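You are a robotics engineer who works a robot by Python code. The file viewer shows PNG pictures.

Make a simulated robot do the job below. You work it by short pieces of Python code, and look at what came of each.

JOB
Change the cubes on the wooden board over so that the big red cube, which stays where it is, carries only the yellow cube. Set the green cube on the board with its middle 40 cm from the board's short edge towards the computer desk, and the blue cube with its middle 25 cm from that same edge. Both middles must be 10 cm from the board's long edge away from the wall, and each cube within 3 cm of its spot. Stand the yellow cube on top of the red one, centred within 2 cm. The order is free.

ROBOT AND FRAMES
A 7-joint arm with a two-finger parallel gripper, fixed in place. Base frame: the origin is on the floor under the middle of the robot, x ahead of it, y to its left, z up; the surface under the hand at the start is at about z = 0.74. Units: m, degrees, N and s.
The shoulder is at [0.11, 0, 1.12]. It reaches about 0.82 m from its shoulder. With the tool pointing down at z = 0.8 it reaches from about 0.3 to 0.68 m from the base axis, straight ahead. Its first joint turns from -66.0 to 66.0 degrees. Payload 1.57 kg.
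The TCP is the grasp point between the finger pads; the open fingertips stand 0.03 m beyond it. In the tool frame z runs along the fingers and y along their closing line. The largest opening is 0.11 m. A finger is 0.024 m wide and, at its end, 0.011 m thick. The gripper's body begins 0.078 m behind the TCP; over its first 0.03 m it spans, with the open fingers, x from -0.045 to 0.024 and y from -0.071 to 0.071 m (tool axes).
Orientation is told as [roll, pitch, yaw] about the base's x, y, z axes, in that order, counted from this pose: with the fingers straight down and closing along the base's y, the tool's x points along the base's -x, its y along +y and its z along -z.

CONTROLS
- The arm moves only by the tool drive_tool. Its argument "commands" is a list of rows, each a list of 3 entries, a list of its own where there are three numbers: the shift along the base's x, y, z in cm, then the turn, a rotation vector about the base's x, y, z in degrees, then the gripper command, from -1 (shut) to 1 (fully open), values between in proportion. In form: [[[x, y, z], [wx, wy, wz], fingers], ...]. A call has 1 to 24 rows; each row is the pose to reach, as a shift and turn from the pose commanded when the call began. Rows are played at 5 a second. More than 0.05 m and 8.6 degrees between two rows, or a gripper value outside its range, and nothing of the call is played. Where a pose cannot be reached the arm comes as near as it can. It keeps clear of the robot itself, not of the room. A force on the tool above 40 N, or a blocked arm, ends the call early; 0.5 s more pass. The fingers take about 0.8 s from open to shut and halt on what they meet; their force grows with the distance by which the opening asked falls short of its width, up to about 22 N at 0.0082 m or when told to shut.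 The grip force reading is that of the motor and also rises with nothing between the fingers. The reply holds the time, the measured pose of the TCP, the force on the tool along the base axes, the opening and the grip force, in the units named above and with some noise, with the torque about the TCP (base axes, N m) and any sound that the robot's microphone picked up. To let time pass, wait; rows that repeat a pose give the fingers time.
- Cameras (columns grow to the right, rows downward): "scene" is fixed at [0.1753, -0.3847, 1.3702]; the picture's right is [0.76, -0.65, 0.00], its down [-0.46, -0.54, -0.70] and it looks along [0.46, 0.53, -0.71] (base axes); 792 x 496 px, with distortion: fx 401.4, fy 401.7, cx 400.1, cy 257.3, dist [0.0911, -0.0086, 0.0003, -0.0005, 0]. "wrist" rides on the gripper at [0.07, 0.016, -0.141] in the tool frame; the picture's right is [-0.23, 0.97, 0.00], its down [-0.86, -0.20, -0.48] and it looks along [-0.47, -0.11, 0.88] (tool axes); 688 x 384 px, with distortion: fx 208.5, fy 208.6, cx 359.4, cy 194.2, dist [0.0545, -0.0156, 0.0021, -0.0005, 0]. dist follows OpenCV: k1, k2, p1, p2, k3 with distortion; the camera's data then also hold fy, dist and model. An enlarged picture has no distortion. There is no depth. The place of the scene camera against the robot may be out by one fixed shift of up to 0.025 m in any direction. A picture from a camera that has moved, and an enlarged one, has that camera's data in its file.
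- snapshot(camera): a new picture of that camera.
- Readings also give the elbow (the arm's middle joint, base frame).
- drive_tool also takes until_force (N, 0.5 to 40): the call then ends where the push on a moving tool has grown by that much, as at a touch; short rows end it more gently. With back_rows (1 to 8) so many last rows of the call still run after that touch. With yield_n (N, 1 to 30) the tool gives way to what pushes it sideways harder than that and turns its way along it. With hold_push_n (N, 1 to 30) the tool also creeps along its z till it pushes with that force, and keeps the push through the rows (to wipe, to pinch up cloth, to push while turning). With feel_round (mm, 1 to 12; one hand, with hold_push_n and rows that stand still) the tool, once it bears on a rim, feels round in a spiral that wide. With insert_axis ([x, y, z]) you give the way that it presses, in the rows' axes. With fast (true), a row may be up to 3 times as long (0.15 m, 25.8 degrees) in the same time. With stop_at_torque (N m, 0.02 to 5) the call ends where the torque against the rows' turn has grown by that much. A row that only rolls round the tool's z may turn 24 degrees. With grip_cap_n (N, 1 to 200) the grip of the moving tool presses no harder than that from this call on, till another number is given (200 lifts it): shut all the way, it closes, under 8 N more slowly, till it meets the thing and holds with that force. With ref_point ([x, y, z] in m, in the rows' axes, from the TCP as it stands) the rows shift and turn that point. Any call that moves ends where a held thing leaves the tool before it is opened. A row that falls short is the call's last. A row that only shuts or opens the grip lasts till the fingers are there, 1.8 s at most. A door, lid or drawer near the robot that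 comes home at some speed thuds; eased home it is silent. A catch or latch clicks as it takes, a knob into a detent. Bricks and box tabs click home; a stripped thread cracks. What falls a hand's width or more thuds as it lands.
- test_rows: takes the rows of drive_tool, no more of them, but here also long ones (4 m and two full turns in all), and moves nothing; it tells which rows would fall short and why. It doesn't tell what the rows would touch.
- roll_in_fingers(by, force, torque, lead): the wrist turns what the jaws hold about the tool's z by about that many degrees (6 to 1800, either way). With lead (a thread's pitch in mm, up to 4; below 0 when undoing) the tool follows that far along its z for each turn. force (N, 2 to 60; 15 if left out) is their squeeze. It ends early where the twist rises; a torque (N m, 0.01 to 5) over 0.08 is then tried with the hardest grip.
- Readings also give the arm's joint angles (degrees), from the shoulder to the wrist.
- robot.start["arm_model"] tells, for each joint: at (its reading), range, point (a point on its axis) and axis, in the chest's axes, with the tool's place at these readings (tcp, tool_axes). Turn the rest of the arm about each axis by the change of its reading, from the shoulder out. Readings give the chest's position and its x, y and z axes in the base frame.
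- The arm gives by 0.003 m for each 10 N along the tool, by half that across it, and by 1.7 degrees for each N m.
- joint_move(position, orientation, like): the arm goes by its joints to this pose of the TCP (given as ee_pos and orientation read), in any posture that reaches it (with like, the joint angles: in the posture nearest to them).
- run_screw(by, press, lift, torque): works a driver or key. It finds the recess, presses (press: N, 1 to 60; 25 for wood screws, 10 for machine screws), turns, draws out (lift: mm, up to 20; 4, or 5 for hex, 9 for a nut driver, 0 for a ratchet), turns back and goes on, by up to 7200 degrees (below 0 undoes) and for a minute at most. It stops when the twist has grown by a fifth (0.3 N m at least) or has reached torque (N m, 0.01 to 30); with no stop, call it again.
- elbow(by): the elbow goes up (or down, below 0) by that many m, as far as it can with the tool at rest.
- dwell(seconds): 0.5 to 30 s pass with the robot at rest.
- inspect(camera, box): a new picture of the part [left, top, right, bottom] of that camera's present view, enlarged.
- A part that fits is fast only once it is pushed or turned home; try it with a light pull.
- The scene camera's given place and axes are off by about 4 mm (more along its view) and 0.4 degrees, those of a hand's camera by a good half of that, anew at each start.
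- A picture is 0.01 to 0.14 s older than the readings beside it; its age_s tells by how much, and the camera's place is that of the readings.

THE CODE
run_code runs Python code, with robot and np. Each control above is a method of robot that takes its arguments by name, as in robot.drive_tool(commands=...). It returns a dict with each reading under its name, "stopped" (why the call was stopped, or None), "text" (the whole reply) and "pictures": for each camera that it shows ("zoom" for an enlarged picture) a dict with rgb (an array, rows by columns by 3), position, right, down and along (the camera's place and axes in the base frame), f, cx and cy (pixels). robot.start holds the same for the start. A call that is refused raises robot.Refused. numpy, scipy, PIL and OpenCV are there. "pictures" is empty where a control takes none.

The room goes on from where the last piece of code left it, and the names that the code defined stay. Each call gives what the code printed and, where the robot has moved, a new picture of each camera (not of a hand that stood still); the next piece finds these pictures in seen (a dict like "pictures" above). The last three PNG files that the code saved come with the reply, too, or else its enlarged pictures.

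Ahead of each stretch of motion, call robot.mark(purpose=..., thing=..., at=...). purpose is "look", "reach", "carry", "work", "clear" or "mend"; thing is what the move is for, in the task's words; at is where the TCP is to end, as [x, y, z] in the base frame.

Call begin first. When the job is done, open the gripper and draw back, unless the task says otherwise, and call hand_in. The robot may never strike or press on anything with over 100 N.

Request:
begin()

```text
The code runs in /workdir/runs/start0.
time_s: 0.0
ee_pos: [0.3673, -0.112, 1.0866]
orientation: [0.0, 0.0, 0.0]
contact_force: [0.4, 0.1, 0.0]
moment: [-0.04, -0.01, -0.01]
opening: 0.1102
grip_force: 0.0
joint angles: [13.1, 6.8, -1.0, 120.7, 0.2, 52.6, -14.2]
elbow: [0.1724, -0.0185, 1.4505]
chest position: [0.1105, 0.0003, 1.1205]
chest axes: [[1.0, 0.0, 0.0], [0.0, 1.0, 0.0], [0.0, 0.0, 1.0]]
at 0 s; pictures: scene, wrist
```

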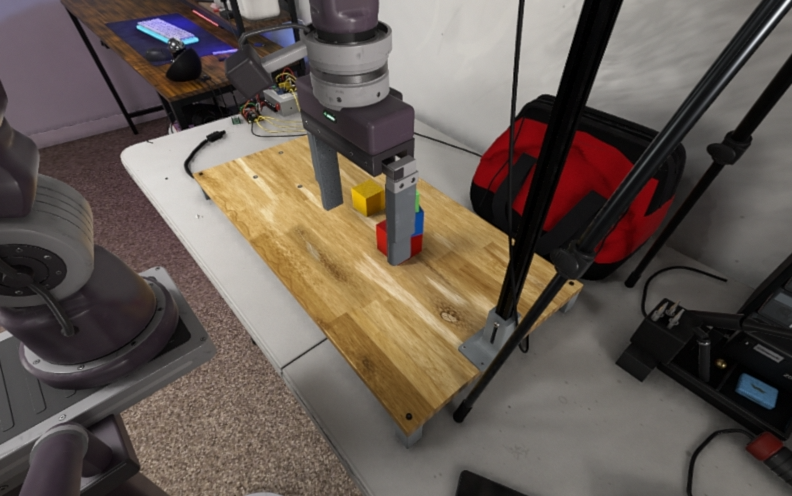

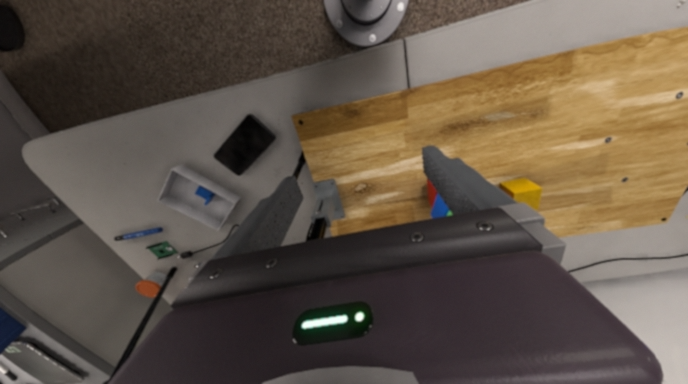

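```python
import numpy as np, cv2
from PIL import Image
print(robot.start.keys())
for k,p in robot.start['pictures'].items():
    print(k,{a:(b if a!='rgb' else b.shape) for a,b in p.items()})
print(robot.start['arm_model'])
z=robot.inspect(camera='scene',box=[330,150,470,290])
print(z['text']); print({a:(b if a!='rgb' else b.shape) for a,b in z['pictures']['zoom'].items()})
z1=z['pictures']['zoom']
z2=robot.inspect(camera='wrist',box=[400,130,580,250])['pictures']['zoom']
z3=robot.inspect(camera='scene',box=[160,100,620,470])['pictures']['zoom']
```

```text
dict_keys(['stopped', 'text', 'time_s', 'ee_pos', 'orientation', 'contact_force', 'moment', 'opening', 'grip_force', 'joint angles', 'elbow', 'chest position', 'chest axes', 'pictures', 'arm_model'])
scene {'position': array([ 0.1753, -0.3847,  1.3702]), 'right': array([ 0.7557, -0.6549,  0.    ]), 'down': array([-0.4645, -0.536 , -0.705 ]), 'along': array([ 0.4617,  0.5328, -0.7092]), 'f': 401.4, 'cx': 400.1, 'cy': 257.3, 'fy': 401.7, 'dist': array([ 0.0911, -0.0086,  0.0003, -0.0005,  0.    ]), 'model': 'radial', 'age_s': 0.037, 'rgb': (496, 792, 3)}
wrist {'position': array([ 0.2974, -0.0949,  1.2284]), 'right': array([2.272e-01, 9.738e-01, 6.000e-04]), 'down': array([ 0.8554, -0.1999,  0.4778]), 'along': array([ 0.4654, -0.1081, -0.8785]), 'f': 208.5, 'cx': 359.4, 'cy': 194.2, 'fy': 208.6, 'dist': array([ 0.0545, -0.0156,  0.0021, -0.0005,  0.    ]), 'model': 'radial', 'age_s': 0.026, 'rgb': (384, 688, 3)}
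{'at': [13.1, 6.78, -1.02, 120.67, 0.15, 52.55, -14.2], 'range': [[-64.0, 64.0], [-84.0, 118.0], [-147.0, 147.0], [2.0, 147.0], [-164.0, 164.0], [-115.0, 115.0], [-172.0, 172.0]], 'point': [[0.0, 0.0, -0.114], [0.0, 0.0, 0.0], [0.0116, -0.0027, 0.1002], [0.0646, -0.0155, 0.3309], [0.1405, -0.0347, 0.3049], [0.2566, -0.1119, 0.2041], [0.2566, -0.1119, 0.1401]], 'axis': [[0.0, 0.0, -1.0], [0.2266, 0.974, 0.0], [0.115, -0.0268, 0.993], [0.2438, 0.9698, -0.0021], [0.7696, -0.1948, -0.6081], [0.2453, 0.9694, 0.0], [0.0, 0.0, -1.0]], 'slides': [False, False, False, False, False, False, False], 'tcp': [0.2566, -0.1119, -0.0329], 'tool_axes': [[-1.0, 0.0001, 0.0], [0.0001, 1.0, 0.0], [0.0, 0.0, -1.0]]}
3.58 times; it has an f, cx and cy of its own
{'position': array([ 0.1753, -0.3847,  1.3702]), 'right': array([ 0.7557, -0.6549,  0.    ]), 'down': array([-0.4645, -0.536 , -0.705 ]), 'along': array([ 0.4617,  0.5328, -0.7092]), 'f': 1436.5, 'cx': 396.2, 'cy': 381.4, 'age_s': 0.037, 'rgb': (498, 792, 3)}
at 0 s; pictures: 002_zoom.png, 003_zoom.png, 004_zoom.png
```

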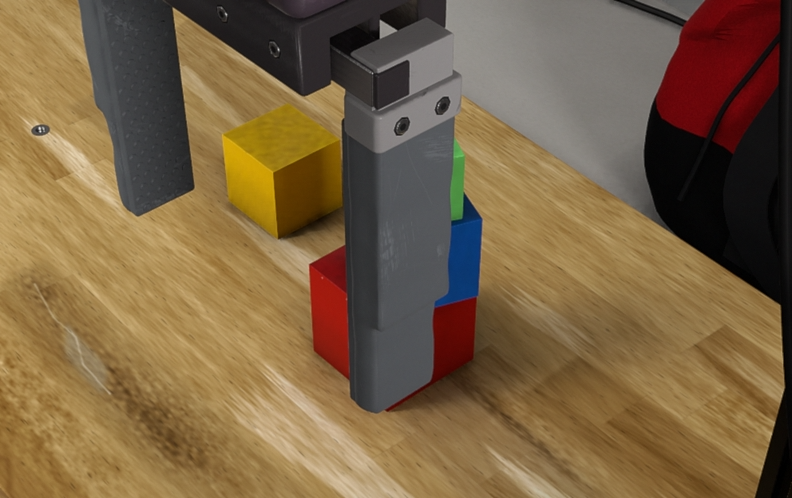

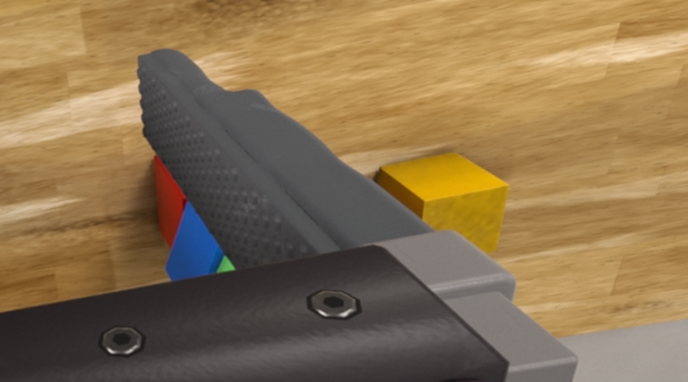

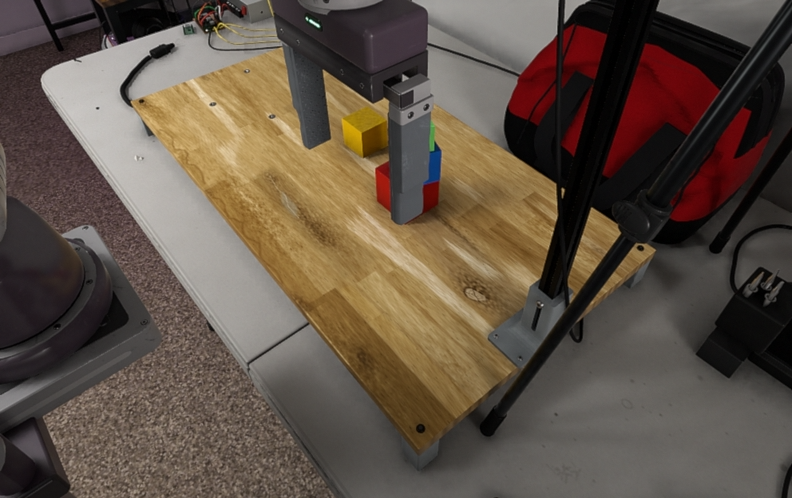

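```python
def ray(p,u,v):
    if 'dist' in p:
        K=np.array([[p['f'],0,p['cx']],[0,p.get('fy',p['f']),p['cy']],[0,0,1]])
        x,y=cv2.undistortPoints(np.array([[[u,v]]],float),K,np.array(p['dist']))[0,0]
    else:
        x,y=(u-p['cx'])/p['f'],(v-p['cy'])/p['f']
    d=np.array(p['right'])*x+np.array(p['down'])*y+np.array(p['along'])
    return np.array(p['position']),d/np.linalg.norm(d)
def onz(p,u,v,z):
    o,d=ray(p,u,v); return o+d*(z-o[2])/d[2]
def proj(p,P):
    q=np.array(P)-p['position']; c=np.array([q@p['right'],q@p['down'],q@p['along']])
    if 'dist' in p:
        K=np.array([[p['f'],0,p['cx']],[0,p.get('fy',p['f']),p['cy']],[0,0,1]])
        return cv2.projectPoints(c[None],np.zeros(3),np.zeros(3),K,np.array(p['dist']))[0][0,0]
    return np.array([p['cx']+p['f']*c[0]/c[2],p['cy']+p['f']*c[1]/c[2]])
def tri(*rs):
    A=np.zeros((3,3));b=np.zeros(3)
    for o,d in rs:
        M=np.eye(3)-np.outer(d,d);A+=M;b+=M@o
    P=np.linalg.solve(A,b)
    return P,[np.linalg.norm(np.cross(P-o,d)) for o,d in rs]
np.set_printoptions(precision=4,suppress=True)
S0=robot.start['pictures']['scene'];W0=robot.start['pictures']['wrist']
def zoom(cam,box): return robot.inspect(camera=cam,box=box)['pictures']['zoom']
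sa=zoom('scene',[350,375,480,456]); sb=zoom('scene',[180,125,310,206]); sc=zoom('scene',[490,250,620,331])
```

```text
at 0 s; pictures: 005_zoom.png, 006_zoom.png, 007_zoom.png
```

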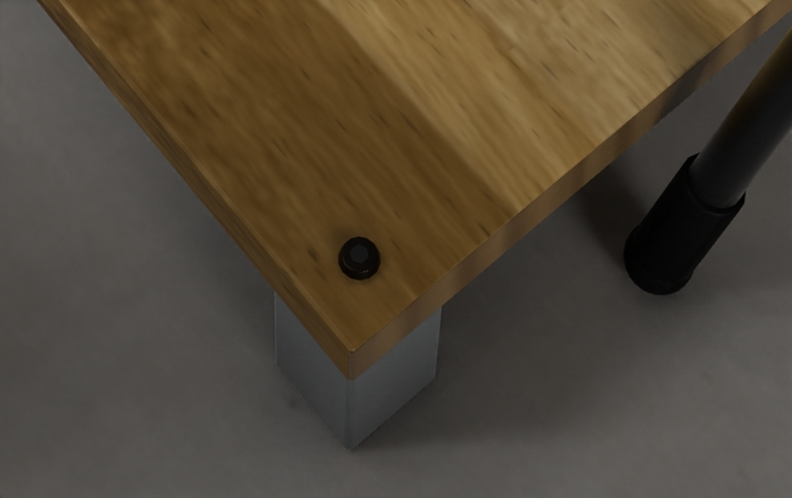

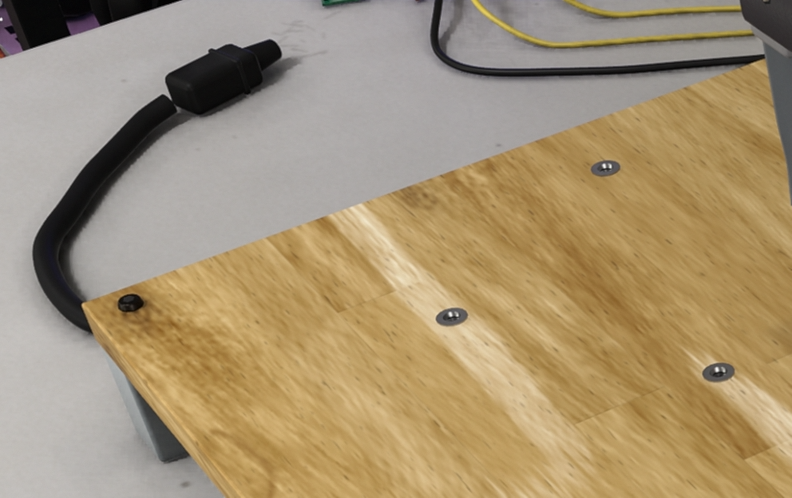

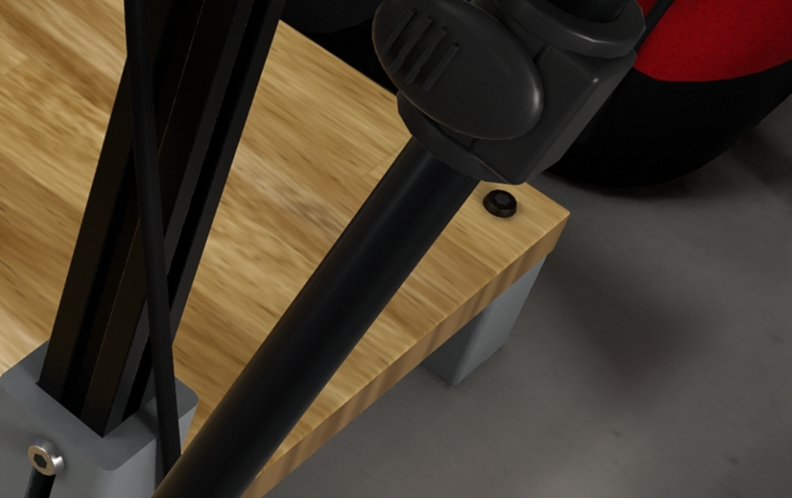

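```python
wa=zoom('wrist',[270,90,385,154]); wb=zoom('wrist',[573,165,688,229]); wc=zoom('wrist',[500,15,688,150])
```

```text
at 0 s; pictures: 008_zoom.png, 009_zoom.png, 010_zoom.png
```

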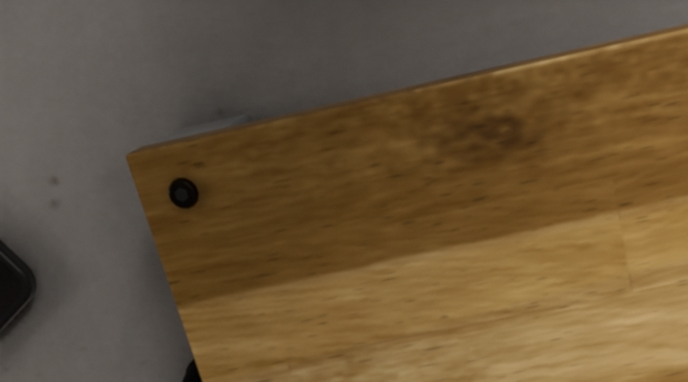

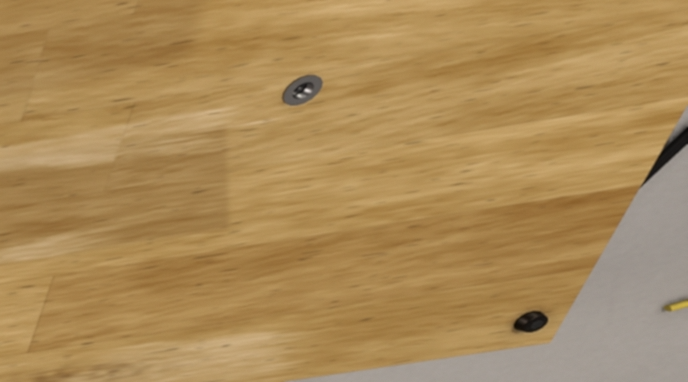

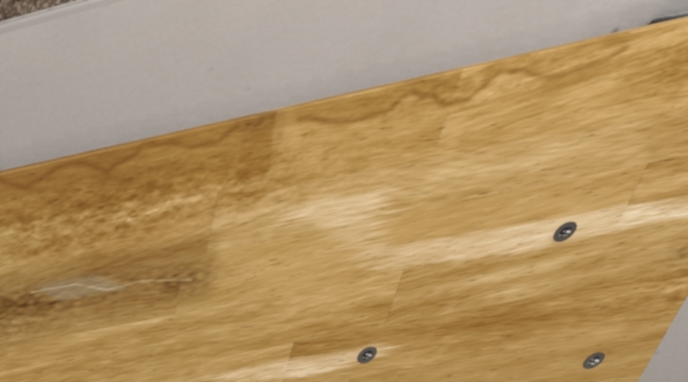

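```python
pairs={'near corner R':((sa,352,351),(wa,127,156)),
'screw':((sa,359,256),(wa,182,193)),
'ins1':((sb,451.5,316.5),(wc,565,231.5)),
'ins2':((sb,605,168),(wc,594,360)),
'ins3':((sb,718,372),(wc,367,354.5)),
}
for k,(a,b) in pairs.items():
    print(k,tri(ray(*a),ray(*b)),onz(*a,0.74),onz(*b,0.74))
print('corner near left',onz(sb,83,303,.74),'short edge',onz(sb,760,61,.74),'far right',onz(sc,570,212,.74))
print('far-left wrist',onz(wb,551,342,.74),onz(wb,686,112,.74), 'near edge',onz(wc,0,174,.74),onz(wc,680,20,.74))
# yellow
for a,b in [((z1,274,170),(z2,423,200)),((z1,223,133),(z2,509,186)),((z1,278,238),(z2,380,167)),((z1,229,200),(z2,457,153))]:
    print(tri(ray(*a),ray(*b)),onz(*a,.74),onz(*b,.74))
print('red',onz(z1,314,350,.74),onz(z1,473,361,.74),onz(z1,388,411,.74))
```

```text
near corner R (array([ 0.3254, -0.228 ,  0.8246]), [np.float64(0.0006336975412755718), np.float64(0.0006336975412756406)]) [ 0.3479 -0.2035  0.74  ] [ 0.3319 -0.2561  0.74  ]
screw (array([ 0.3391, -0.2144,  0.8287]), [np.float64(0.0004008834292769595), np.float64(0.000400883429277036)]) [ 0.3655 -0.1864  0.74  ] [ 0.3489 -0.2411  0.74  ]
ins1 (array([0.4243, 0.3641, 0.8779]), [np.float64(0.0040516614804018865), np.float64(0.004051661480402085)]) [0.4905 0.5787 0.74  ] [0.4783 0.5398 0.74  ]
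ins2 (array([0.4803, 0.3426, 0.925 ]), [np.float64(0.0018326155918380472), np.float64(0.0018326155918380576)]) [0.6045 0.6455 0.74  ] [0.5948 0.6087 0.74  ]
ins3 (array([0.4714, 0.2692, 0.8847]), [np.float64(0.0012331001552015233), np.float64(0.0012331001552015352)]) [0.5581 0.4644 0.74  ] [0.5465 0.4223 0.74  ]
corner near left [0.3708 0.6965 0.74  ] short edge [0.7158 0.6859 0.74  ] far right [ 0.8163 -0.2155  0.74  ]
far-left wrist [0.8328 0.6481 0.74  ] [0.7119 0.6525 0.74  ] near edge [0.342  0.1227 0.74  ] [0.3525 0.5549 0.74  ]
(array([0.5273, 0.1232, 0.9083]), [np.float64(0.002690654406130553), np.float64(0.0026906544061306627)]) [0.6601 0.31   0.74  ] [0.6432 0.237  0.74  ]
(array([0.5251, 0.1643, 0.9118]), [np.float64(0.0017014923919752242), np.float64(0.0017014923919749557)]) [0.6592 0.3712 0.74  ] [0.6455 0.3042 0.74  ]
(array([0.5322, 0.1298, 0.8564]), [np.float64(0.0014392906056399858), np.float64(0.0014392906056398772)]) [0.6152 0.2469 0.74  ] [0.6035 0.1999 0.74  ]
(array([0.5305, 0.1725, 0.8594]), [np.float64(0.0008398829953779922), np.float64(0.0008398829953779523)]) [0.6147 0.303  0.74  ] [0.6046 0.2588 0.74  ]
red [0.5646 0.1439 0.74  ] [0.6338 0.0708 0.74  ] [0.5652 0.0729 0.74  ]
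at 0 s; pictures: none, as the robot has not moved
```

```python
T=np.array(robot.start['ee_pos'])
for sy in (1,-1):
    for sx in (-1,1):
        for t in (0,0.011):
            P=T+[sx*0.012,sy*(0.055+t),-0.03]
            print(sy,sx,t,proj(z1,P),proj(z2,P),proj(W0,P))
fa=zoom('scene',[290,140,420,221]); fb=zoom('scene',[340,195,470,276]); fc=zoom('scene',[220,0,460,200])
```

```text
1 -1 0 [161.0726 267.1968] [130.7157  50.2829] [419.679  145.7996]
1 -1 0.011 [142.6139 251.1459] [173.5374  40.7004] [433.2704 142.6987]
1 1 0 [219.4184 237.1705] [138.8195 133.8257] [422.1456 172.0301]
1 1 0.011 [200.6832 221.8314] [179.0908 125.3663] [434.9108 169.3467]
-1 -1 0 [373.8918 452.2561] [-267.3343  139.3564] [294.8531 173.7485]
-1 -1 0.011 [398.4747 473.6325] [-304.3529  147.6403] [283.1008 176.3288]
-1 1 0 [434.6911 413.4214] [-237.1324  212.7978] [304.4031 196.7669]
-1 1 0.011 [459.4707 433.7092] [-272.2444  220.1734] [293.2952 199.0989]
at 0 s; pictures: 011_zoom.png, 012_zoom.png, 013_zoom.png
```

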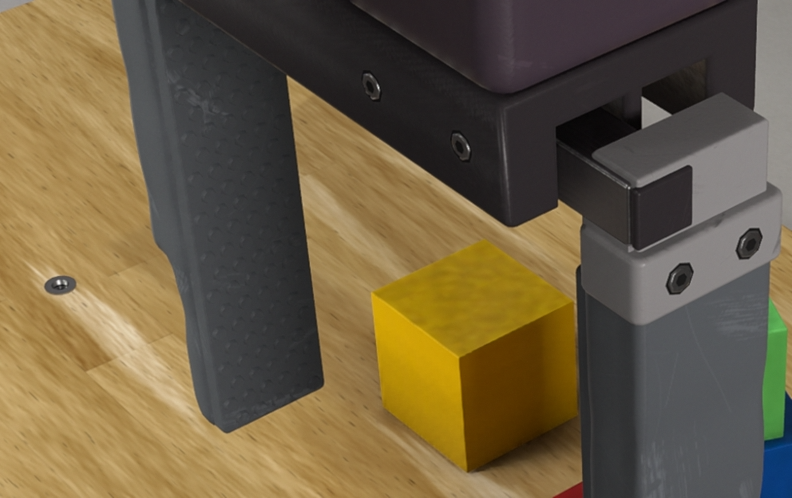

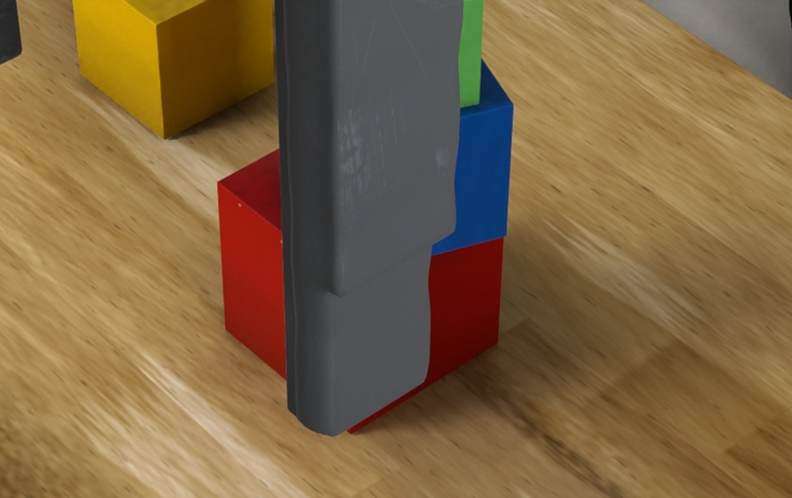

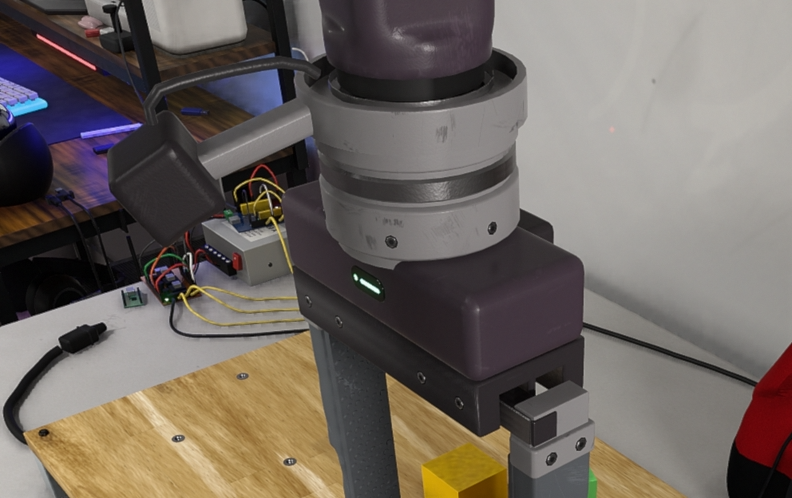

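```python
from scipy.optimize import least_squares
from scipy.spatial.transform import Rotation as Rot
def corr(p,sh,rv):
    # shift and turn given in the camera's own axes
    A=np.array([p['right'],p['down'],p['along']]).T
    B=A@Rot.from_rotvec(rv).as_matrix()
    q=dict(p); q['position']=np.array(p['position'])+A@sh
    q['right'],q['down'],q['along']=B.T
    return q
fing=[(fa,T+[-0.012,0.055,-0.03],(225,434)),(fa,T+[0.012,0.055,-0.03],(326,385)),
      (fb,T+[-0.012,-0.055,-0.03],(288,410))]
def res(x):
    ss,sr,ws,wr,zb=x[0:3],x[3:6],x[6:9],x[9:12],x[12]
    r=list(ss/0.014)+list(sr/np.radians(.3))+list(ws/0.002)+list(wr/np.radians(.2))+[(zb-.74)/.02]
    for p,P,uv in fing:
        r+=list((proj(corr(p,ss,sr),P)-uv)/6)
    for k,(a,b) in pairs.items():
        r+=list((onz(corr(a[0],ss,sr),a[1],a[2],zb)-onz(corr(b[0],ws,wr),b[1],b[2],zb))[:2]/0.0015)
    return np.array(r)
x0=np.zeros(13);x0[12]=.74
f=least_squares(res,x0);X=f.x;print(X,np.degrees(X[3:6]),np.degrees(X[9:12]));print(f.fun)
print(np.sqrt(np.diag(np.linalg.inv(f.jac.T@f.jac))))
cs=lambda p:corr(p,X[0:3],X[3:6]); cw=lambda p:corr(p,X[6:9],X[9:12]); zb=X[12]
print('corners',onz(cs(sa),352,351,zb),onz(cs(sb),83,303,zb),onz(cs(sb),760,61,zb),onz(cs(sc),570,212,zb),onz(cw(wb),551,342,zb))
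print('red',onz(cs(fb),225,329,zb),onz(cs(fb),498,344,zb),onz(cs(fb),351,434,zb))
print('yellow',onz(cs(fa),382,405,zb),onz(cs(fa),468,472,zb),onz(cs(fa),577,417,zb))
def height(p,base,u,v):
    o,d=ray(p,u,v); return tri((o,d),(base,np.array([0,0,1.])))
print(height(cs(fb),onz(cs(fb),225,329,zb),218,182),height(cs(fa),onz(cs(fa),468,472,zb),460,357))
```

```text
[ 0.0076  0.0175 -0.0005  0.0023  0.0002  0.0013  0.0005 -0.0008  0.0011
  0.0006 -0.0014 -0.0008  0.7985] [0.1293 0.0134 0.0738] [ 0.0341 -0.0823 -0.045 ]
[ 0.5428  1.2516 -0.0381  0.4312  0.0447  0.2462  0.2473 -0.4183  0.5257
  0.1704 -0.4116 -0.2251  2.9263  0.4246  0.5073  0.3708  0.4268 -0.7664
 -0.6483 -0.2756 -0.4345  0.2644  0.8502 -0.0587 -0.153  -0.0654 -0.3024
  0.0926  0.2403]
[0.0019 0.0018 0.0059 0.0039 0.0039 0.0037 0.0019 0.0015 0.0018 0.003
 0.003  0.0029 0.0063]
corners [ 0.3268 -0.2372  0.7985] [0.3485 0.5659 0.7985] [0.6564 0.5565 0.7985] [ 0.7435 -0.2482  0.7985] [0.7652 0.5548 0.7985]
red [0.5198 0.0719 0.7985] [0.5828 0.0077 0.7985] [0.5198 0.0083 0.7985]
yellow [0.565  0.2145 0.7985] [0.5652 0.163  0.7985] [0.6146 0.1619 0.7985]
(array([0.5199, 0.0718, 0.8619]), [np.float64(0.00022536436454310776), np.float64(0.00022536436454311296)]) (array([0.5653, 0.163 , 0.8492]), [np.float64(0.00011919339965539692), np.float64(0.00011919339965536696)])
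at 0 s; pictures: none, as the robot has not moved
```

```python
def res2(x):
    r=res(x); r[12]=0; return r
f=least_squares(res2,X);X=f.x;zb=X[12];print(X)
c=onz(cs(sa),352,351,zb);print(c,height(cs(sa),c+[.002,.002,0],349,449))
r1=onz(cs(fb),225,329,zb);zr=height(cs(fb),r1,218,182)[0][2];print('red',r1,onz(cs(fb),498,344,zb),zr)
b=onz(cs(fb),504,236,zr);zbl=height(cs(fb),b,513,104)[0][2]
print('blue',b,onz(cs(fb),432,255,zr),zbl,onz(cs(fb),483,60,zbl))
g=onz(cs(z1),462,219,zbl);zg=height(cs(z1),g,464,153)[0][2]
print('green',g,zg,onz(cs(fb),479,105,zbl),onz(cs(fb),460,108,zbl),onz(cs(fa),786,325,zg),onz(cs(fa),770,302,zg))
print('wrist blue', onz(cw(z2),186,201,zr),onz(cw(z2),167,268,zr),onz(cw(z2),224,254,zbl),onz(cw(z2),215,273,zbl))
print('wrist red', onz(cw(z2),154,158,zb),onz(cw(z2),157,218,zb),onz(cw(z2),186,198,zr))
```

```text
[ 0.0074  0.0176  0.0042  0.0033 -0.0005  0.0016 -0.0004 -0.0007  0.0009
  0.0005 -0.0023 -0.0011  0.805 ]
[ 0.3261 -0.2366  0.805 ] (array([ 0.3281, -0.2346,  0.7398]), [np.float64(5.59036768232908e-05), np.float64(5.590367682327035e-05)])
red [0.5159 0.0676 0.805 ] [0.5779 0.0043 0.805 ] 0.867291269134091
blue [ 0.5653 -0.0084  0.8673] [ 0.5434 -0.0005  0.8673] 0.917477382158095 [0.5732 0.0117 0.9175]
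green [ 0.5582 -0.0025  0.9175] 0.9565641643847798 [ 0.5582 -0.0028  0.9175] [ 0.5532 -0.0003  0.9175] [ 0.5579 -0.0024  0.9566] [0.5619 0.0083 0.9566]
wrist blue [0.5191 0.0073 0.8673] [ 0.5661 -0.0073  0.8673] [0.5263 0.0115 0.9175] [0.538  0.0063 0.9175]
wrist red [0.5183 0.0054 0.805 ] [0.567  0.0038 0.805 ] [0.517  0.0075 0.8673]
at 0 s; pictures: none, as the robot has not moved
```

```python
cur={'p':np.array(robot.start['ee_pos'],float),'yaw':0.0,'g':1.0}
def ease(t): return t*t*(3-2*t)
def rows_for(pts,yaws,gs):
    return [[list(map(float,(np.array(p)-cur['p'])*100)),[0,0,float(y-cur['yaw'])],float(g)] for p,y,g in zip(pts,yaws,gs)]
def play(pts,yaws,gs,**kw):
    r=robot.drive_tool(commands=rows_for(pts,yaws,gs),**kw)
    if r['stopped']: cur.update(p=np.array(r['ee_pos'],float),yaw=r['orientation'][2],g=gs[-1])
    else: cur.update(p=np.array(pts[-1],float),yaw=yaws[-1],g=gs[-1])
    print(r['text']); return r
def line(p,yaw,g,n):
    s=ease(np.arange(1,n+1)/n)
    return [cur['p']+(np.array(p)-cur['p'])*k for k in s],[cur['yaw']+(yaw-cur['yaw'])*k for k in s],[cur['g']+(g-cur['g'])*k for k in s]
L=line([0.547,0.0235,1.02],-21,0.6,10)
print(robot.test_rows(commands=rows_for(*L))['text'])
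print(robot.test_rows(commands=rows_for([[.547,.0235,.955],[.436,.153,.845],[.44,.303,.85],[.585,.182,.85],[.547,.036,.91]],[-21,0,0,0,0],[1]*5))['text'])
robot.mark(purpose='reach',thing='green cube',at=[0.547,0.0235,0.955])
r=play(*L)
P1=r['pictures'];T1=np.array(r['ee_pos'])
s1=zoom('scene',[335,160,465,270]); w1=zoom('wrist',[290,130,430,250]); s1b=zoom('scene',[335,90,465,171])
```

```text
every row is in reach
every row is in reach
time_s: 2.6
ee_pos: [0.5442, 0.0242, 1.0217]
orientation: [0.1, 0.0, -21.1]
contact_force: [0.1, 0.0, -0.2]
moment: [-0.03, -0.01, 0.02]
opening: 0.0868
grip_force: 0.1
joint angles: [-8.3, 35.9, 1.4, 89.7, -0.8, 54.4, 31.0]
elbow: [0.3266, 0.0309, 1.3783]
joints allow a turn about the tool's z of: [180.0, -260.0]
chest position: [0.1105, 0.0003, 1.1205]
chest axes: [[1.0, 0.0, 0.0], [0.0, 1.0, 0.0], [0.0, 0.0, 1.0]]
at 3 s; pictures: scene, wrist, 017_zoom.png, 018_zoom.png, 019_zoom.png
```

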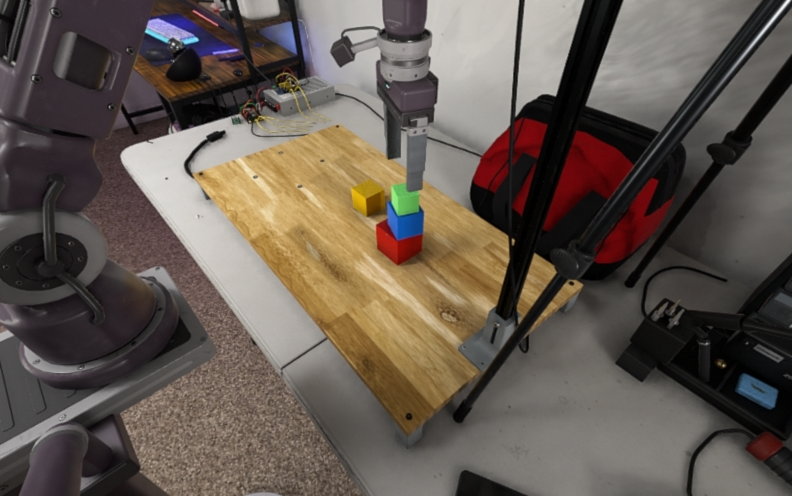

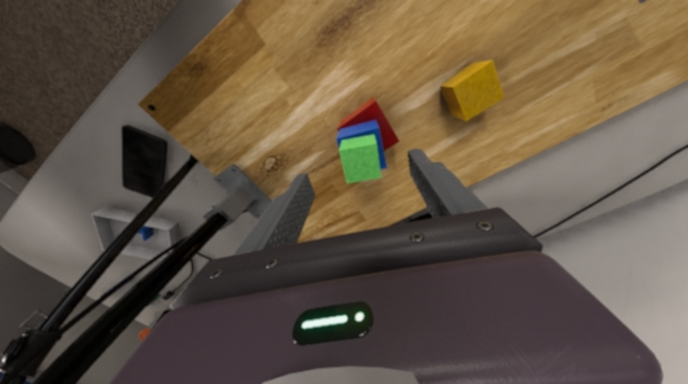

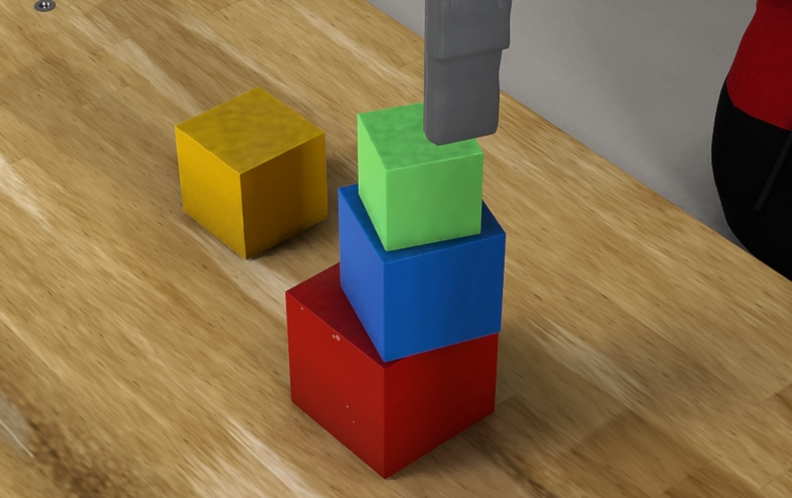

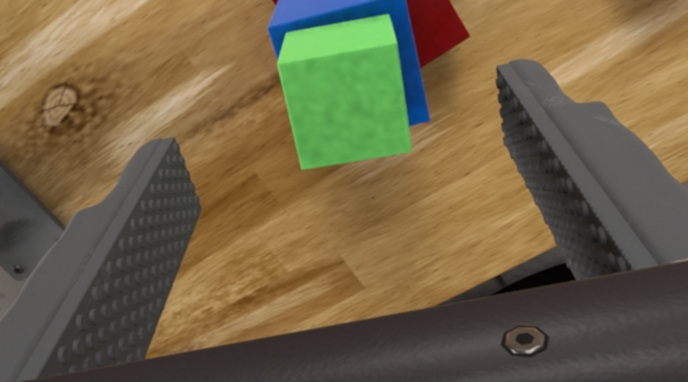

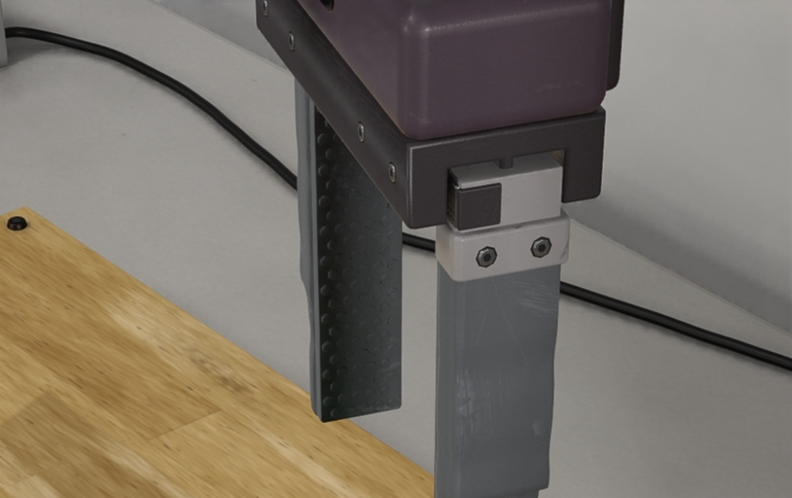

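```python
print(w1['position'],P1['wrist']['position'])
for nm,a,b in [('g near -y',(s1,387,169),(w1,278,65)),('g near +y',(s1,358,114),(w1,396,44)),('g far -y',(s1,483,152),(w1,302,169)),
  ('b far +y',None,(w1,429,121)),('b near -y',(s1,384,262),(w1,270,27))]:
    if a: print(nm,tri(ray(cs(a[0]),*a[1:]),ray(cw(b[0]),*b[1:])))
def sq(ps):
    ps=np.array(ps);c=ps.mean(0)
    e=np.roll(ps,-1,0)-ps
    return c,np.linalg.norm(e,axis=1),(np.degrees(np.arctan2(e[:,1],e[:,0]))+45)%90-45
print('green wrist',sq([onz(cw(w1),u,v,zg) for u,v in [(278,65),(396,44),(411,152),(302,169)]]))
gs=[onz(cs(s1),u,v,zg) for u,v in [(358,114),(387,169),(483,152)]];print('green scene',(gs[0]+gs[2])/2,sq(gs))
bs=[onz(cs(s1),u,v,zbl) for u,v in [(338,188),(384,262),(505,233)]];print('blue scene',(bs[0]+bs[2])/2,sq(bs))
print('blue wrist',(onz(cw(w1),429,121,zbl)+onz(cw(w1),270,27,zbl))/2)
rs=[onz(cs(s1),u,v,zb) for u,v in [(292,401),(386,478),(494,410)]];print('red scene',(rs[0]+rs[2])/2,sq(rs))
print('yellow',sq([onz(cs(s1),u,v,zb+.05) for u,v in [(176,126),(240,173),(325,133),(259,88)]]))
w1b=zoom('wrist',[415,45,530,130]);w1c=zoom('wrist',[110,70,225,134]);w1d=zoom('wrist',[310,90,425,190])
```

```text
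Traceback (most recent call last):
  File "code9", line 2, in <module>
    print(w1['position'],P1['wrist']['position'])
                         ~~^^^^^^^^^
KeyError: 'wrist'
at 3 s; pictures: none, as the robot has not moved
```

```python
print(w1['position'],seen['wrist']['position'])
for nm,a,b in [('g near -y',(s1,387,169),(w1,278,65)),('g near +y',(s1,358,114),(w1,396,44)),('g far -y',(s1,483,152),(w1,302,169)),
  ('b far +y',None,(w1,429,121)),('b near -y',(s1,384,262),(w1,270,27))]:
    if a: print(nm,tri(ray(cs(a[0]),*a[1:]),ray(cw(b[0]),*b[1:])))
def sq(ps):
    ps=np.array(ps);c=ps.mean(0)
    e=np.roll(ps,-1,0)-ps
    return c,np.linalg.norm(e,axis=1),(np.degrees(np.arctan2(e[:,1],e[:,0]))+45)%90-45
print('green wrist',sq([onz(cw(w1),u,v,zg) for u,v in [(278,65),(396,44),(411,152),(302,169)]]))
gs=[onz(cs(s1),u,v,zg) for u,v in [(358,114),(387,169),(483,152)]];print('green scene',(gs[0]+gs[2])/2,sq(gs))
bs=[onz(cs(s1),u,v,zbl) for u,v in [(338,188),(384,262),(505,233)]];print('blue scene',(bs[0]+bs[2])/2,sq(bs))
print('blue wrist',(onz(cw(w1),429,121,zbl)+onz(cw(w1),270,27,zbl))/2)
rs=[onz(cs(s1),u,v,zb) for u,v in [(292,401),(386,478),(494,410)]];print('red scene',(rs[0]+rs[2])/2,sq(rs))
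print('yellow',sq([onz(cs(s1),u,v,zb+.05) for u,v in [(176,126),(240,173),(325,133),(259,88)]]))
w1b=zoom('wrist',[415,45,530,130]);w1c=zoom('wrist',[110,70,225,134]);w1d=zoom('wrist',[310,90,425,190])
```

```text
[0.4859 0.064  1.1609] [0.4859 0.064  1.1609]
g near -y (array([0.5251, 0.013 , 0.9554]), [np.float64(0.00011473740285126405), np.float64(0.00011473740285122022)])
g near +y (array([0.5403, 0.0471, 0.9546]), [np.float64(0.00033586924919158325), np.float64(0.0003358692491915712)])
g far -y (array([ 0.5587, -0.002 ,  0.9551]), [np.float64(6.0872392544130376e-05), np.float64(6.0872392544166974e-05)])
b near -y (array([0.5199, 0.0093, 0.9169]), [np.float64(0.00011585802260927373), np.float64(0.00011585802260922368)])
green wrist (array([0.5492, 0.0227, 0.9566]), array([0.0371, 0.0367, 0.0369, 0.0364]), array([-24.0349, -24.2154, -24.5318, -24.0332]))
green scene [0.5477 0.0208 0.9566] (array([0.5398, 0.0178, 0.9566]), array([0.0361, 0.0366, 0.052 ]), array([-23.1743, -24.6516,  21.4882]))
blue scene [0.5507 0.0234 0.9175] (array([0.5403, 0.0185, 0.9175]), array([0.0492, 0.0493, 0.0704]), array([-19.1075, -20.4212,  25.2966]))
blue wrist [0.5515 0.024  0.9175]
red scene [0.5475 0.0365 0.805 ] (array([0.5372, 0.0261, 0.805 ]), array([0.0621, 0.0619, 0.0879]), array([  0.5074,   0.2072, -44.7229]))
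yellow (array([0.5849, 0.1813, 0.855 ]), array([0.0486, 0.0487, 0.0492, 0.0484]), array([ 0.4146, -1.7286,  0.6557, -1.0621]))
at 3 s; pictures: 021_zoom.png, 022_zoom.png, 023_zoom.png
```

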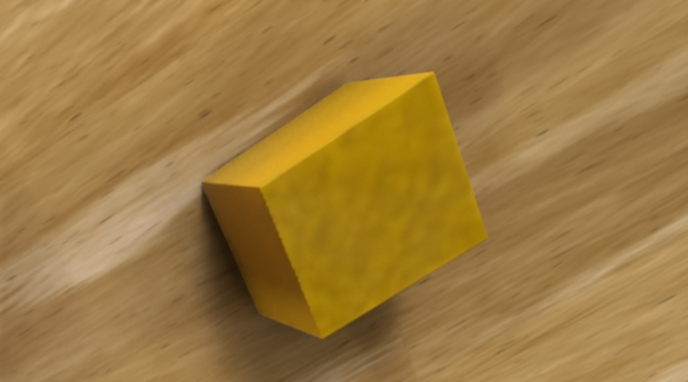

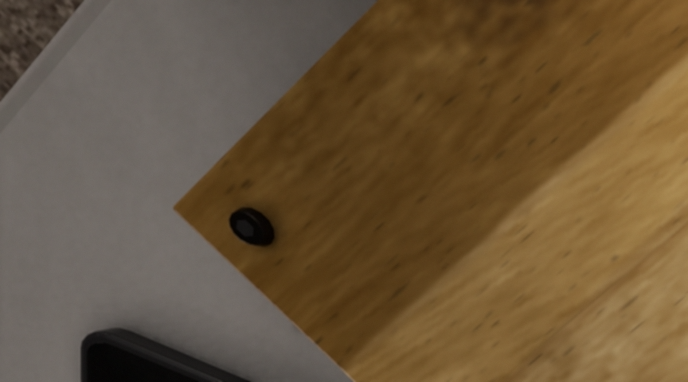

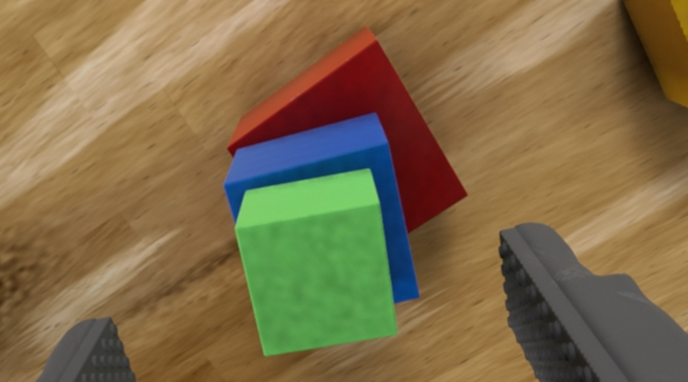

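```python
print('corner by wrist x2',tri(ray(cw(wa),127,156),ray(cw(w1c),173,207)))
print('yellow wrist',sq([onz(cw(w1b),u,v,zb+.0495) for u,v in [(260,188),(434,71),(487,238),(322,338)]]))
A=onz(cs(sb),83,303,zb);B=onz(cs(sa),352,351,zb);C=onz(cs(s1b),25,207,zb);D=onz(cs(sc),570,212,zb)
print(A,B,C,D,sq([A,B,D,C]))
el=(B-A)/np.linalg.norm(B-A);es=np.array([-el[1],el[0],0])
G=A+.40*el+.10*es;Bl=A+.25*el+.10*es;print(es,'green spot',G,'blue spot',Bl)
robot.mark(purpose='reach',thing='green cube',at=[0.5495,0.0227,0.954])
p,y,g=line([0.5505,0.0225,0.954],-24.2,0.4,5)
r=play(p+[p[-1]],y+[y[-1]],g+[-1])
s2=zoom('scene',[335,160,465,270])
```

```text
corner by wrist x2 (array([ 0.3265, -0.2364,  0.8022]), [np.float64(0.00039258277723840806), np.float64(0.00039258277723843127)])
yellow wrist (array([0.5861, 0.183 , 0.8545]), array([0.0502, 0.05  , 0.0501, 0.0495]), array([ 0.2609, -0.3454, -0.244 , -0.2857]))
[0.3476 0.5544 0.805 ] [ 0.3261 -0.2366  0.805 ] [0.7566 0.5423 0.805 ] [ 0.7357 -0.2473  0.805 ] (array([0.5415, 0.1532, 0.805 ]), array([0.7913, 0.4097, 0.7899, 0.4092]), array([-1.5537, -1.5015, -1.5186, -1.6993]))
[ 0.9996 -0.0271  0.    ] green spot [0.4367 0.1518 0.805 ] blue spot [0.4408 0.3018 0.805 ]
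time_s: 5.1
ee_pos: [0.5492, 0.0217, 0.9549]
orientation: [-0.1, -0.1, -24.0]
contact_force: [0.2, -0.3, -0.2]
moment: [0.03, -0.01, 0.03]
opening: 0.0374
grip_force: 20.2
joint angles: [-9.1, 43.0, -0.2, 93.0, 0.0, 44.0, 33.1]
elbow: [0.3571, 0.0417, 1.3457]
joints allow a turn about the tool's z of: [180.0, -260.0]
chest position: [0.1105, 0.0003, 1.1205]
chest axes: [[1.0, 0.0, 0.0], [0.0, 1.0, 0.0], [0.0, 0.0, 1.0]]
at 5 s; pictures: scene, wrist, 025_zoom.png
```

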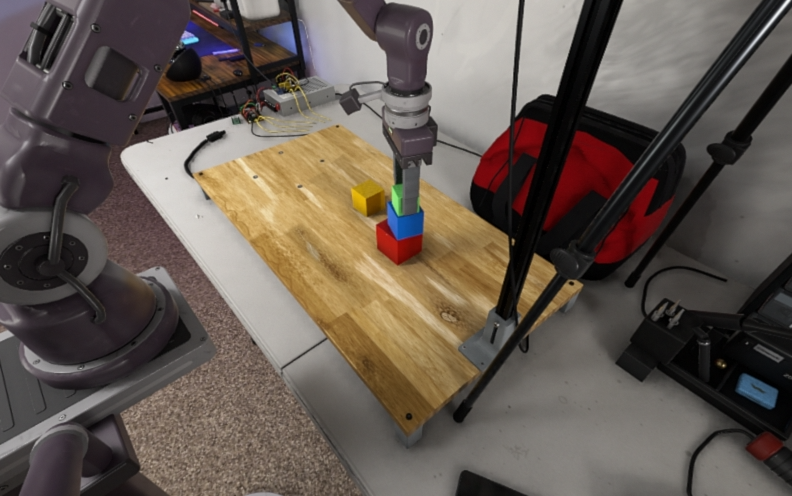

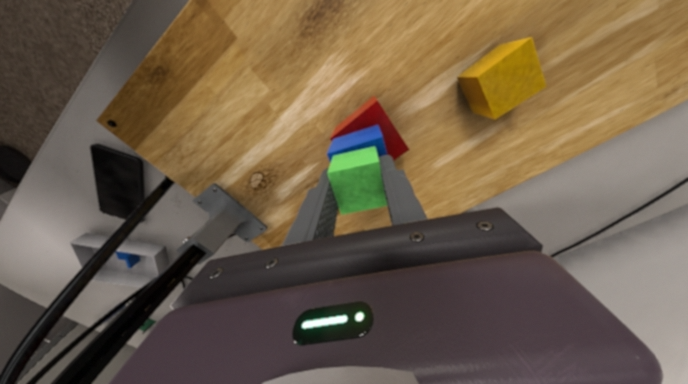

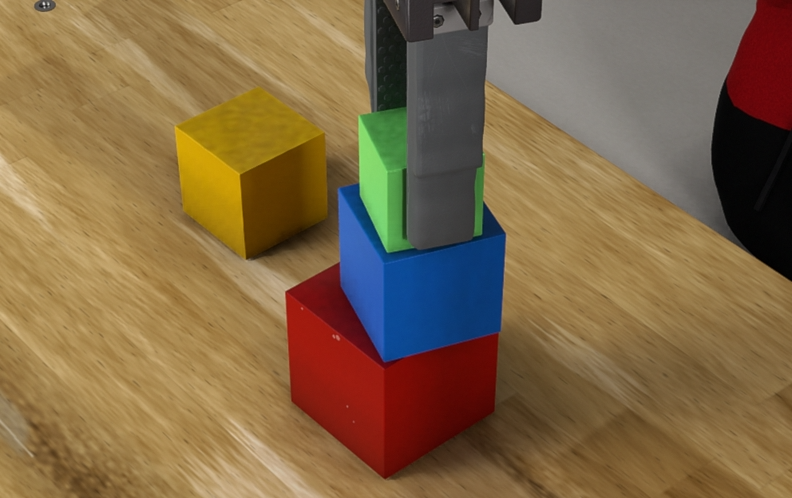

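```python
def arc(p,yaw,g,n,z1,z2,t0=.12,t1=.85,p0=None,g0=None):
    a=cur['p'] if p0 is None else np.array(p0);d=np.array(p,float);g0=cur['g'] if g0 is None else g0
    b=np.array([a[0],a[1],z1]);c=np.array([d[0],d[1],z2])
    cp=np.array([a,(a+b)/2,b,c,(c+d)/2,d])
    t=np.linspace(0,1,400)[:,None]
    from math import comb
    Q=sum(comb(5,i)*t**i*(1-t)**(5-i)*cp[i] for i in range(6))
    L=np.r_[0,np.cumsum(np.linalg.norm(np.diff(Q,axis=0),axis=1))]
    s=ease(np.arange(1,n+1)/n)
    pts=[np.array([np.interp(k*L[-1],L,Q[:,j]) for j in range(3)]) for k in s]
    u=np.clip((s-t0)/(t1-t0),0,1)
    return pts,list(cur['yaw']+(yaw-cur['yaw'])*u),list(g0+(g-g0)*u)
L=arc([G[0],G[1],0.851],-1.5,-1,12,1.03,1.03)
print(np.array(L[0]))
robot.mark(purpose='carry',thing='green cube',at=[float(G[0]),float(G[1]),0.842])
r=play(*L)
if not r['stopped']:
    r=play([[G[0],G[1],z] for z in (.848,.845,.843,.841,.839,.837,.835)],[-1.5]*7,[-1]*7,until_force=2.5)
s3=zoom('scene',[260,170,400,270])
```

```text
[[0.5505 0.0225 0.9601]
 [0.5488 0.0245 0.9766]
 [0.5383 0.0363 0.9958]
 [0.5185 0.0589 1.0051]
 [0.4948 0.0858 1.0025]
 [0.4716 0.1122 0.988 ]
 [0.4531 0.1332 0.9622]
 [0.4423 0.1454 0.9302]
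 [0.438  0.1504 0.8992]
 [0.4368 0.1517 0.8739]
 [0.4367 0.1518 0.8571]
 [0.4367 0.1518 0.851 ]]
time_s: 7.9
ee_pos: [0.4345, 0.1518, 0.8516]
orientation: [0.1, -0.1, -1.8]
contact_force: [0.0, 0.2, -0.6]
moment: [-0.02, -0.02, -0.01]
opening: 0.0372
grip_force: 20.6
joint angles: [-31.6, 49.2, 1.0, 117.8, -2.6, 12.8, 36.6]
elbow: [0.3412, 0.1432, 1.3191]
joints allow a turn about the tool's z of: [200.0, -280.0]
chest position: [0.1105, 0.0003, 1.1205]
chest axes: [[1.0, 0.0, 0.0], [0.0, 1.0, 0.0], [0.0, 0.0, 1.0]]
time_s: 9.8
ee_pos: [0.4371, 0.1512, 0.8394]
orientation: [0.1, -0.1, -1.8]
contact_force: [1.3, 0.4, 0.7]
moment: [0.01, -0.01, -0.01]
opening: 0.0372
grip_force: 20.2
joint angles: [-31.6, 51.1, 0.9, 117.3, -2.6, 11.5, 36.5]
elbow: [0.3497, 0.1474, 1.3082]
joints allow a turn about the tool's z of: [200.0, -280.0]
chest position: [0.1105, 0.0003, 1.1205]
chest axes: [[1.0, 0.0, 0.0], [0.0, 1.0, 0.0], [0.0, 0.0, 1.0]]
stopped in row 7: the force on the tool changed by as much as was asked; the commanded pose now lies on the row's line, as far along as the tool got
at 10 s; pictures: scene, wrist, 029_zoom.png
```

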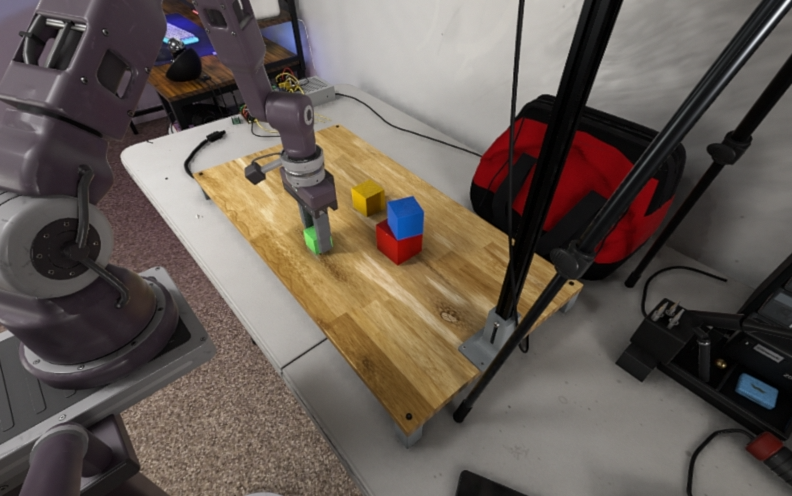

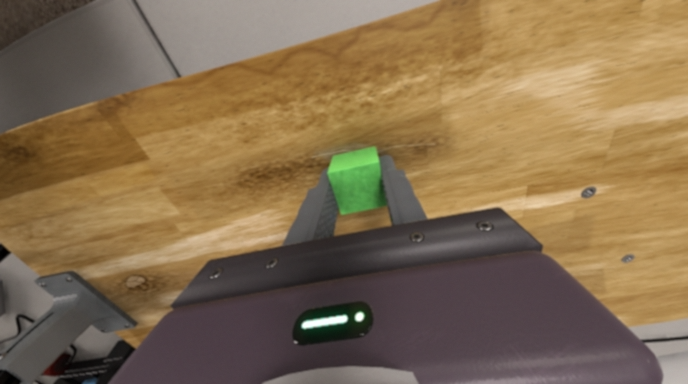

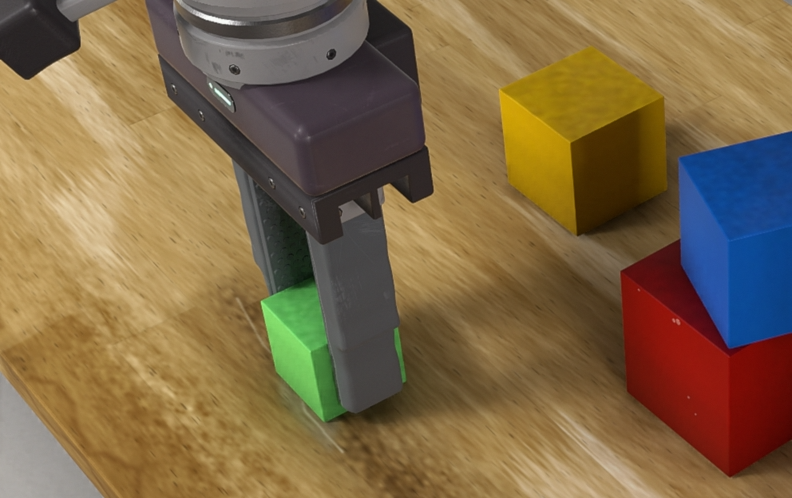

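```python
def clearance(pts,yaws,open_,c,half,yawc,ztop,p0,y0):
    P=np.array([p0]+list(pts));Y=np.array([y0]+list(yaws));m=9
    for t in np.linspace(0,len(P)-1,300):
        p=np.array([np.interp(t,range(len(P)),P[:,j]) for j in range(3)]);y=np.interp(t,range(len(P)),Y)
        loc=np.array([[sx,sy*(open_/2+k),-.03] for sx in(-.012,0,.012) for sy in(-1,1) for k in (0,.012)])
        w=Rot.from_euler('z',y,degrees=True).apply(loc)+p
        q=Rot.from_euler('z',-yawc,degrees=True).apply(w-[c[0],c[1],0])
        d=np.c_[np.abs(q[:,:2])-half,q[:,2]-ztop].clip(0)
        m=min(m,np.linalg.norm(d,axis=1).min())
    return m
BP=[0.552,0.024,0.904]
robot.mark(purpose='clear',thing='green cube',at=[float(cur['p'][0]),float(cur['p'][1]),0.89])
r=play([cur['p']],[cur['yaw']],[0.6])
L=arc(BP,-19.8,0.6,13,1.0,1.075)
cl=clearance(L[0],L[1],.087,BP,.0255,-19.8,.917,cur['p'],cur['yaw']);cg=clearance(L[0],L[1],.087,G,.019,-1.5,.841,cur['p'],cur['yaw'])
print(np.array(L[0]),cl,cg)
if min(cl,cg)>0.012:
    robot.mark(purpose='reach',thing='blue cube',at=BP)
    r=play(*L)
    s4=zoom('scene',[290,170,450,280])
```

```text
time_s: 10.7
ee_pos: [0.4358, 0.153, 0.839]
orientation: [0.2, -0.1, -1.4]
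contact_force: [-1.0, 0.1, 0.0]
mean force: [0.0, -0.12, 0.19]
moment: [0.0, 0.01, -0.02]
opening: 0.088
grip_force: 0.1
joint angles: [-31.7, 51.1, 0.8, 117.4, -2.7, 11.4, 36.3]
elbow: [0.3469, 0.1492, 1.3101]
joints allow a turn about the tool's z of: [200.0, -280.0]
chest position: [0.1105, 0.0003, 1.1205]
chest axes: [[1.0, 0.0, 0.0], [0.0, 1.0, 0.0], [0.0, 0.0, 1.0]]
[[0.4371 0.1512 0.8455]
 [0.4373 0.151  0.8624]
 [0.4388 0.1493 0.888 ]
 [0.4441 0.1435 0.9196]
 [0.4556 0.1307 0.9529]
 [0.4739 0.1104 0.9826]
 [0.4979 0.0839 1.0032]
 [0.5246 0.0543 1.0062]
 [0.5438 0.0331 0.9835]
 [0.5504 0.0258 0.9526]
 [0.5518 0.0242 0.927 ]
 [0.552  0.024  0.9101]
 [0.552  0.024  0.904 ]] 0.017076481369341343 0.0229603265576524
time_s: 13.6
ee_pos: [0.5507, 0.0235, 0.905]
orientation: [0.2, 0.1, -19.3]
contact_force: [0.4, -0.1, 0.3]
moment: [0.03, 0.02, 0.01]
opening: 0.088
grip_force: 0.1
joint angles: [-9.0, 48.9, 0.1, 94.3, 0.1, 36.8, 28.2]
elbow: [0.3787, 0.0433, 1.3195]
joints allow a turn about the tool's z of: [190.0, -250.0]
chest position: [0.1105, 0.0003, 1.1205]
chest axes: [[1.0, 0.0, 0.0], [0.0, 1.0, 0.0], [0.0, 0.0, 1.0]]
at 14 s; pictures: scene, wrist, 033_zoom.png
```

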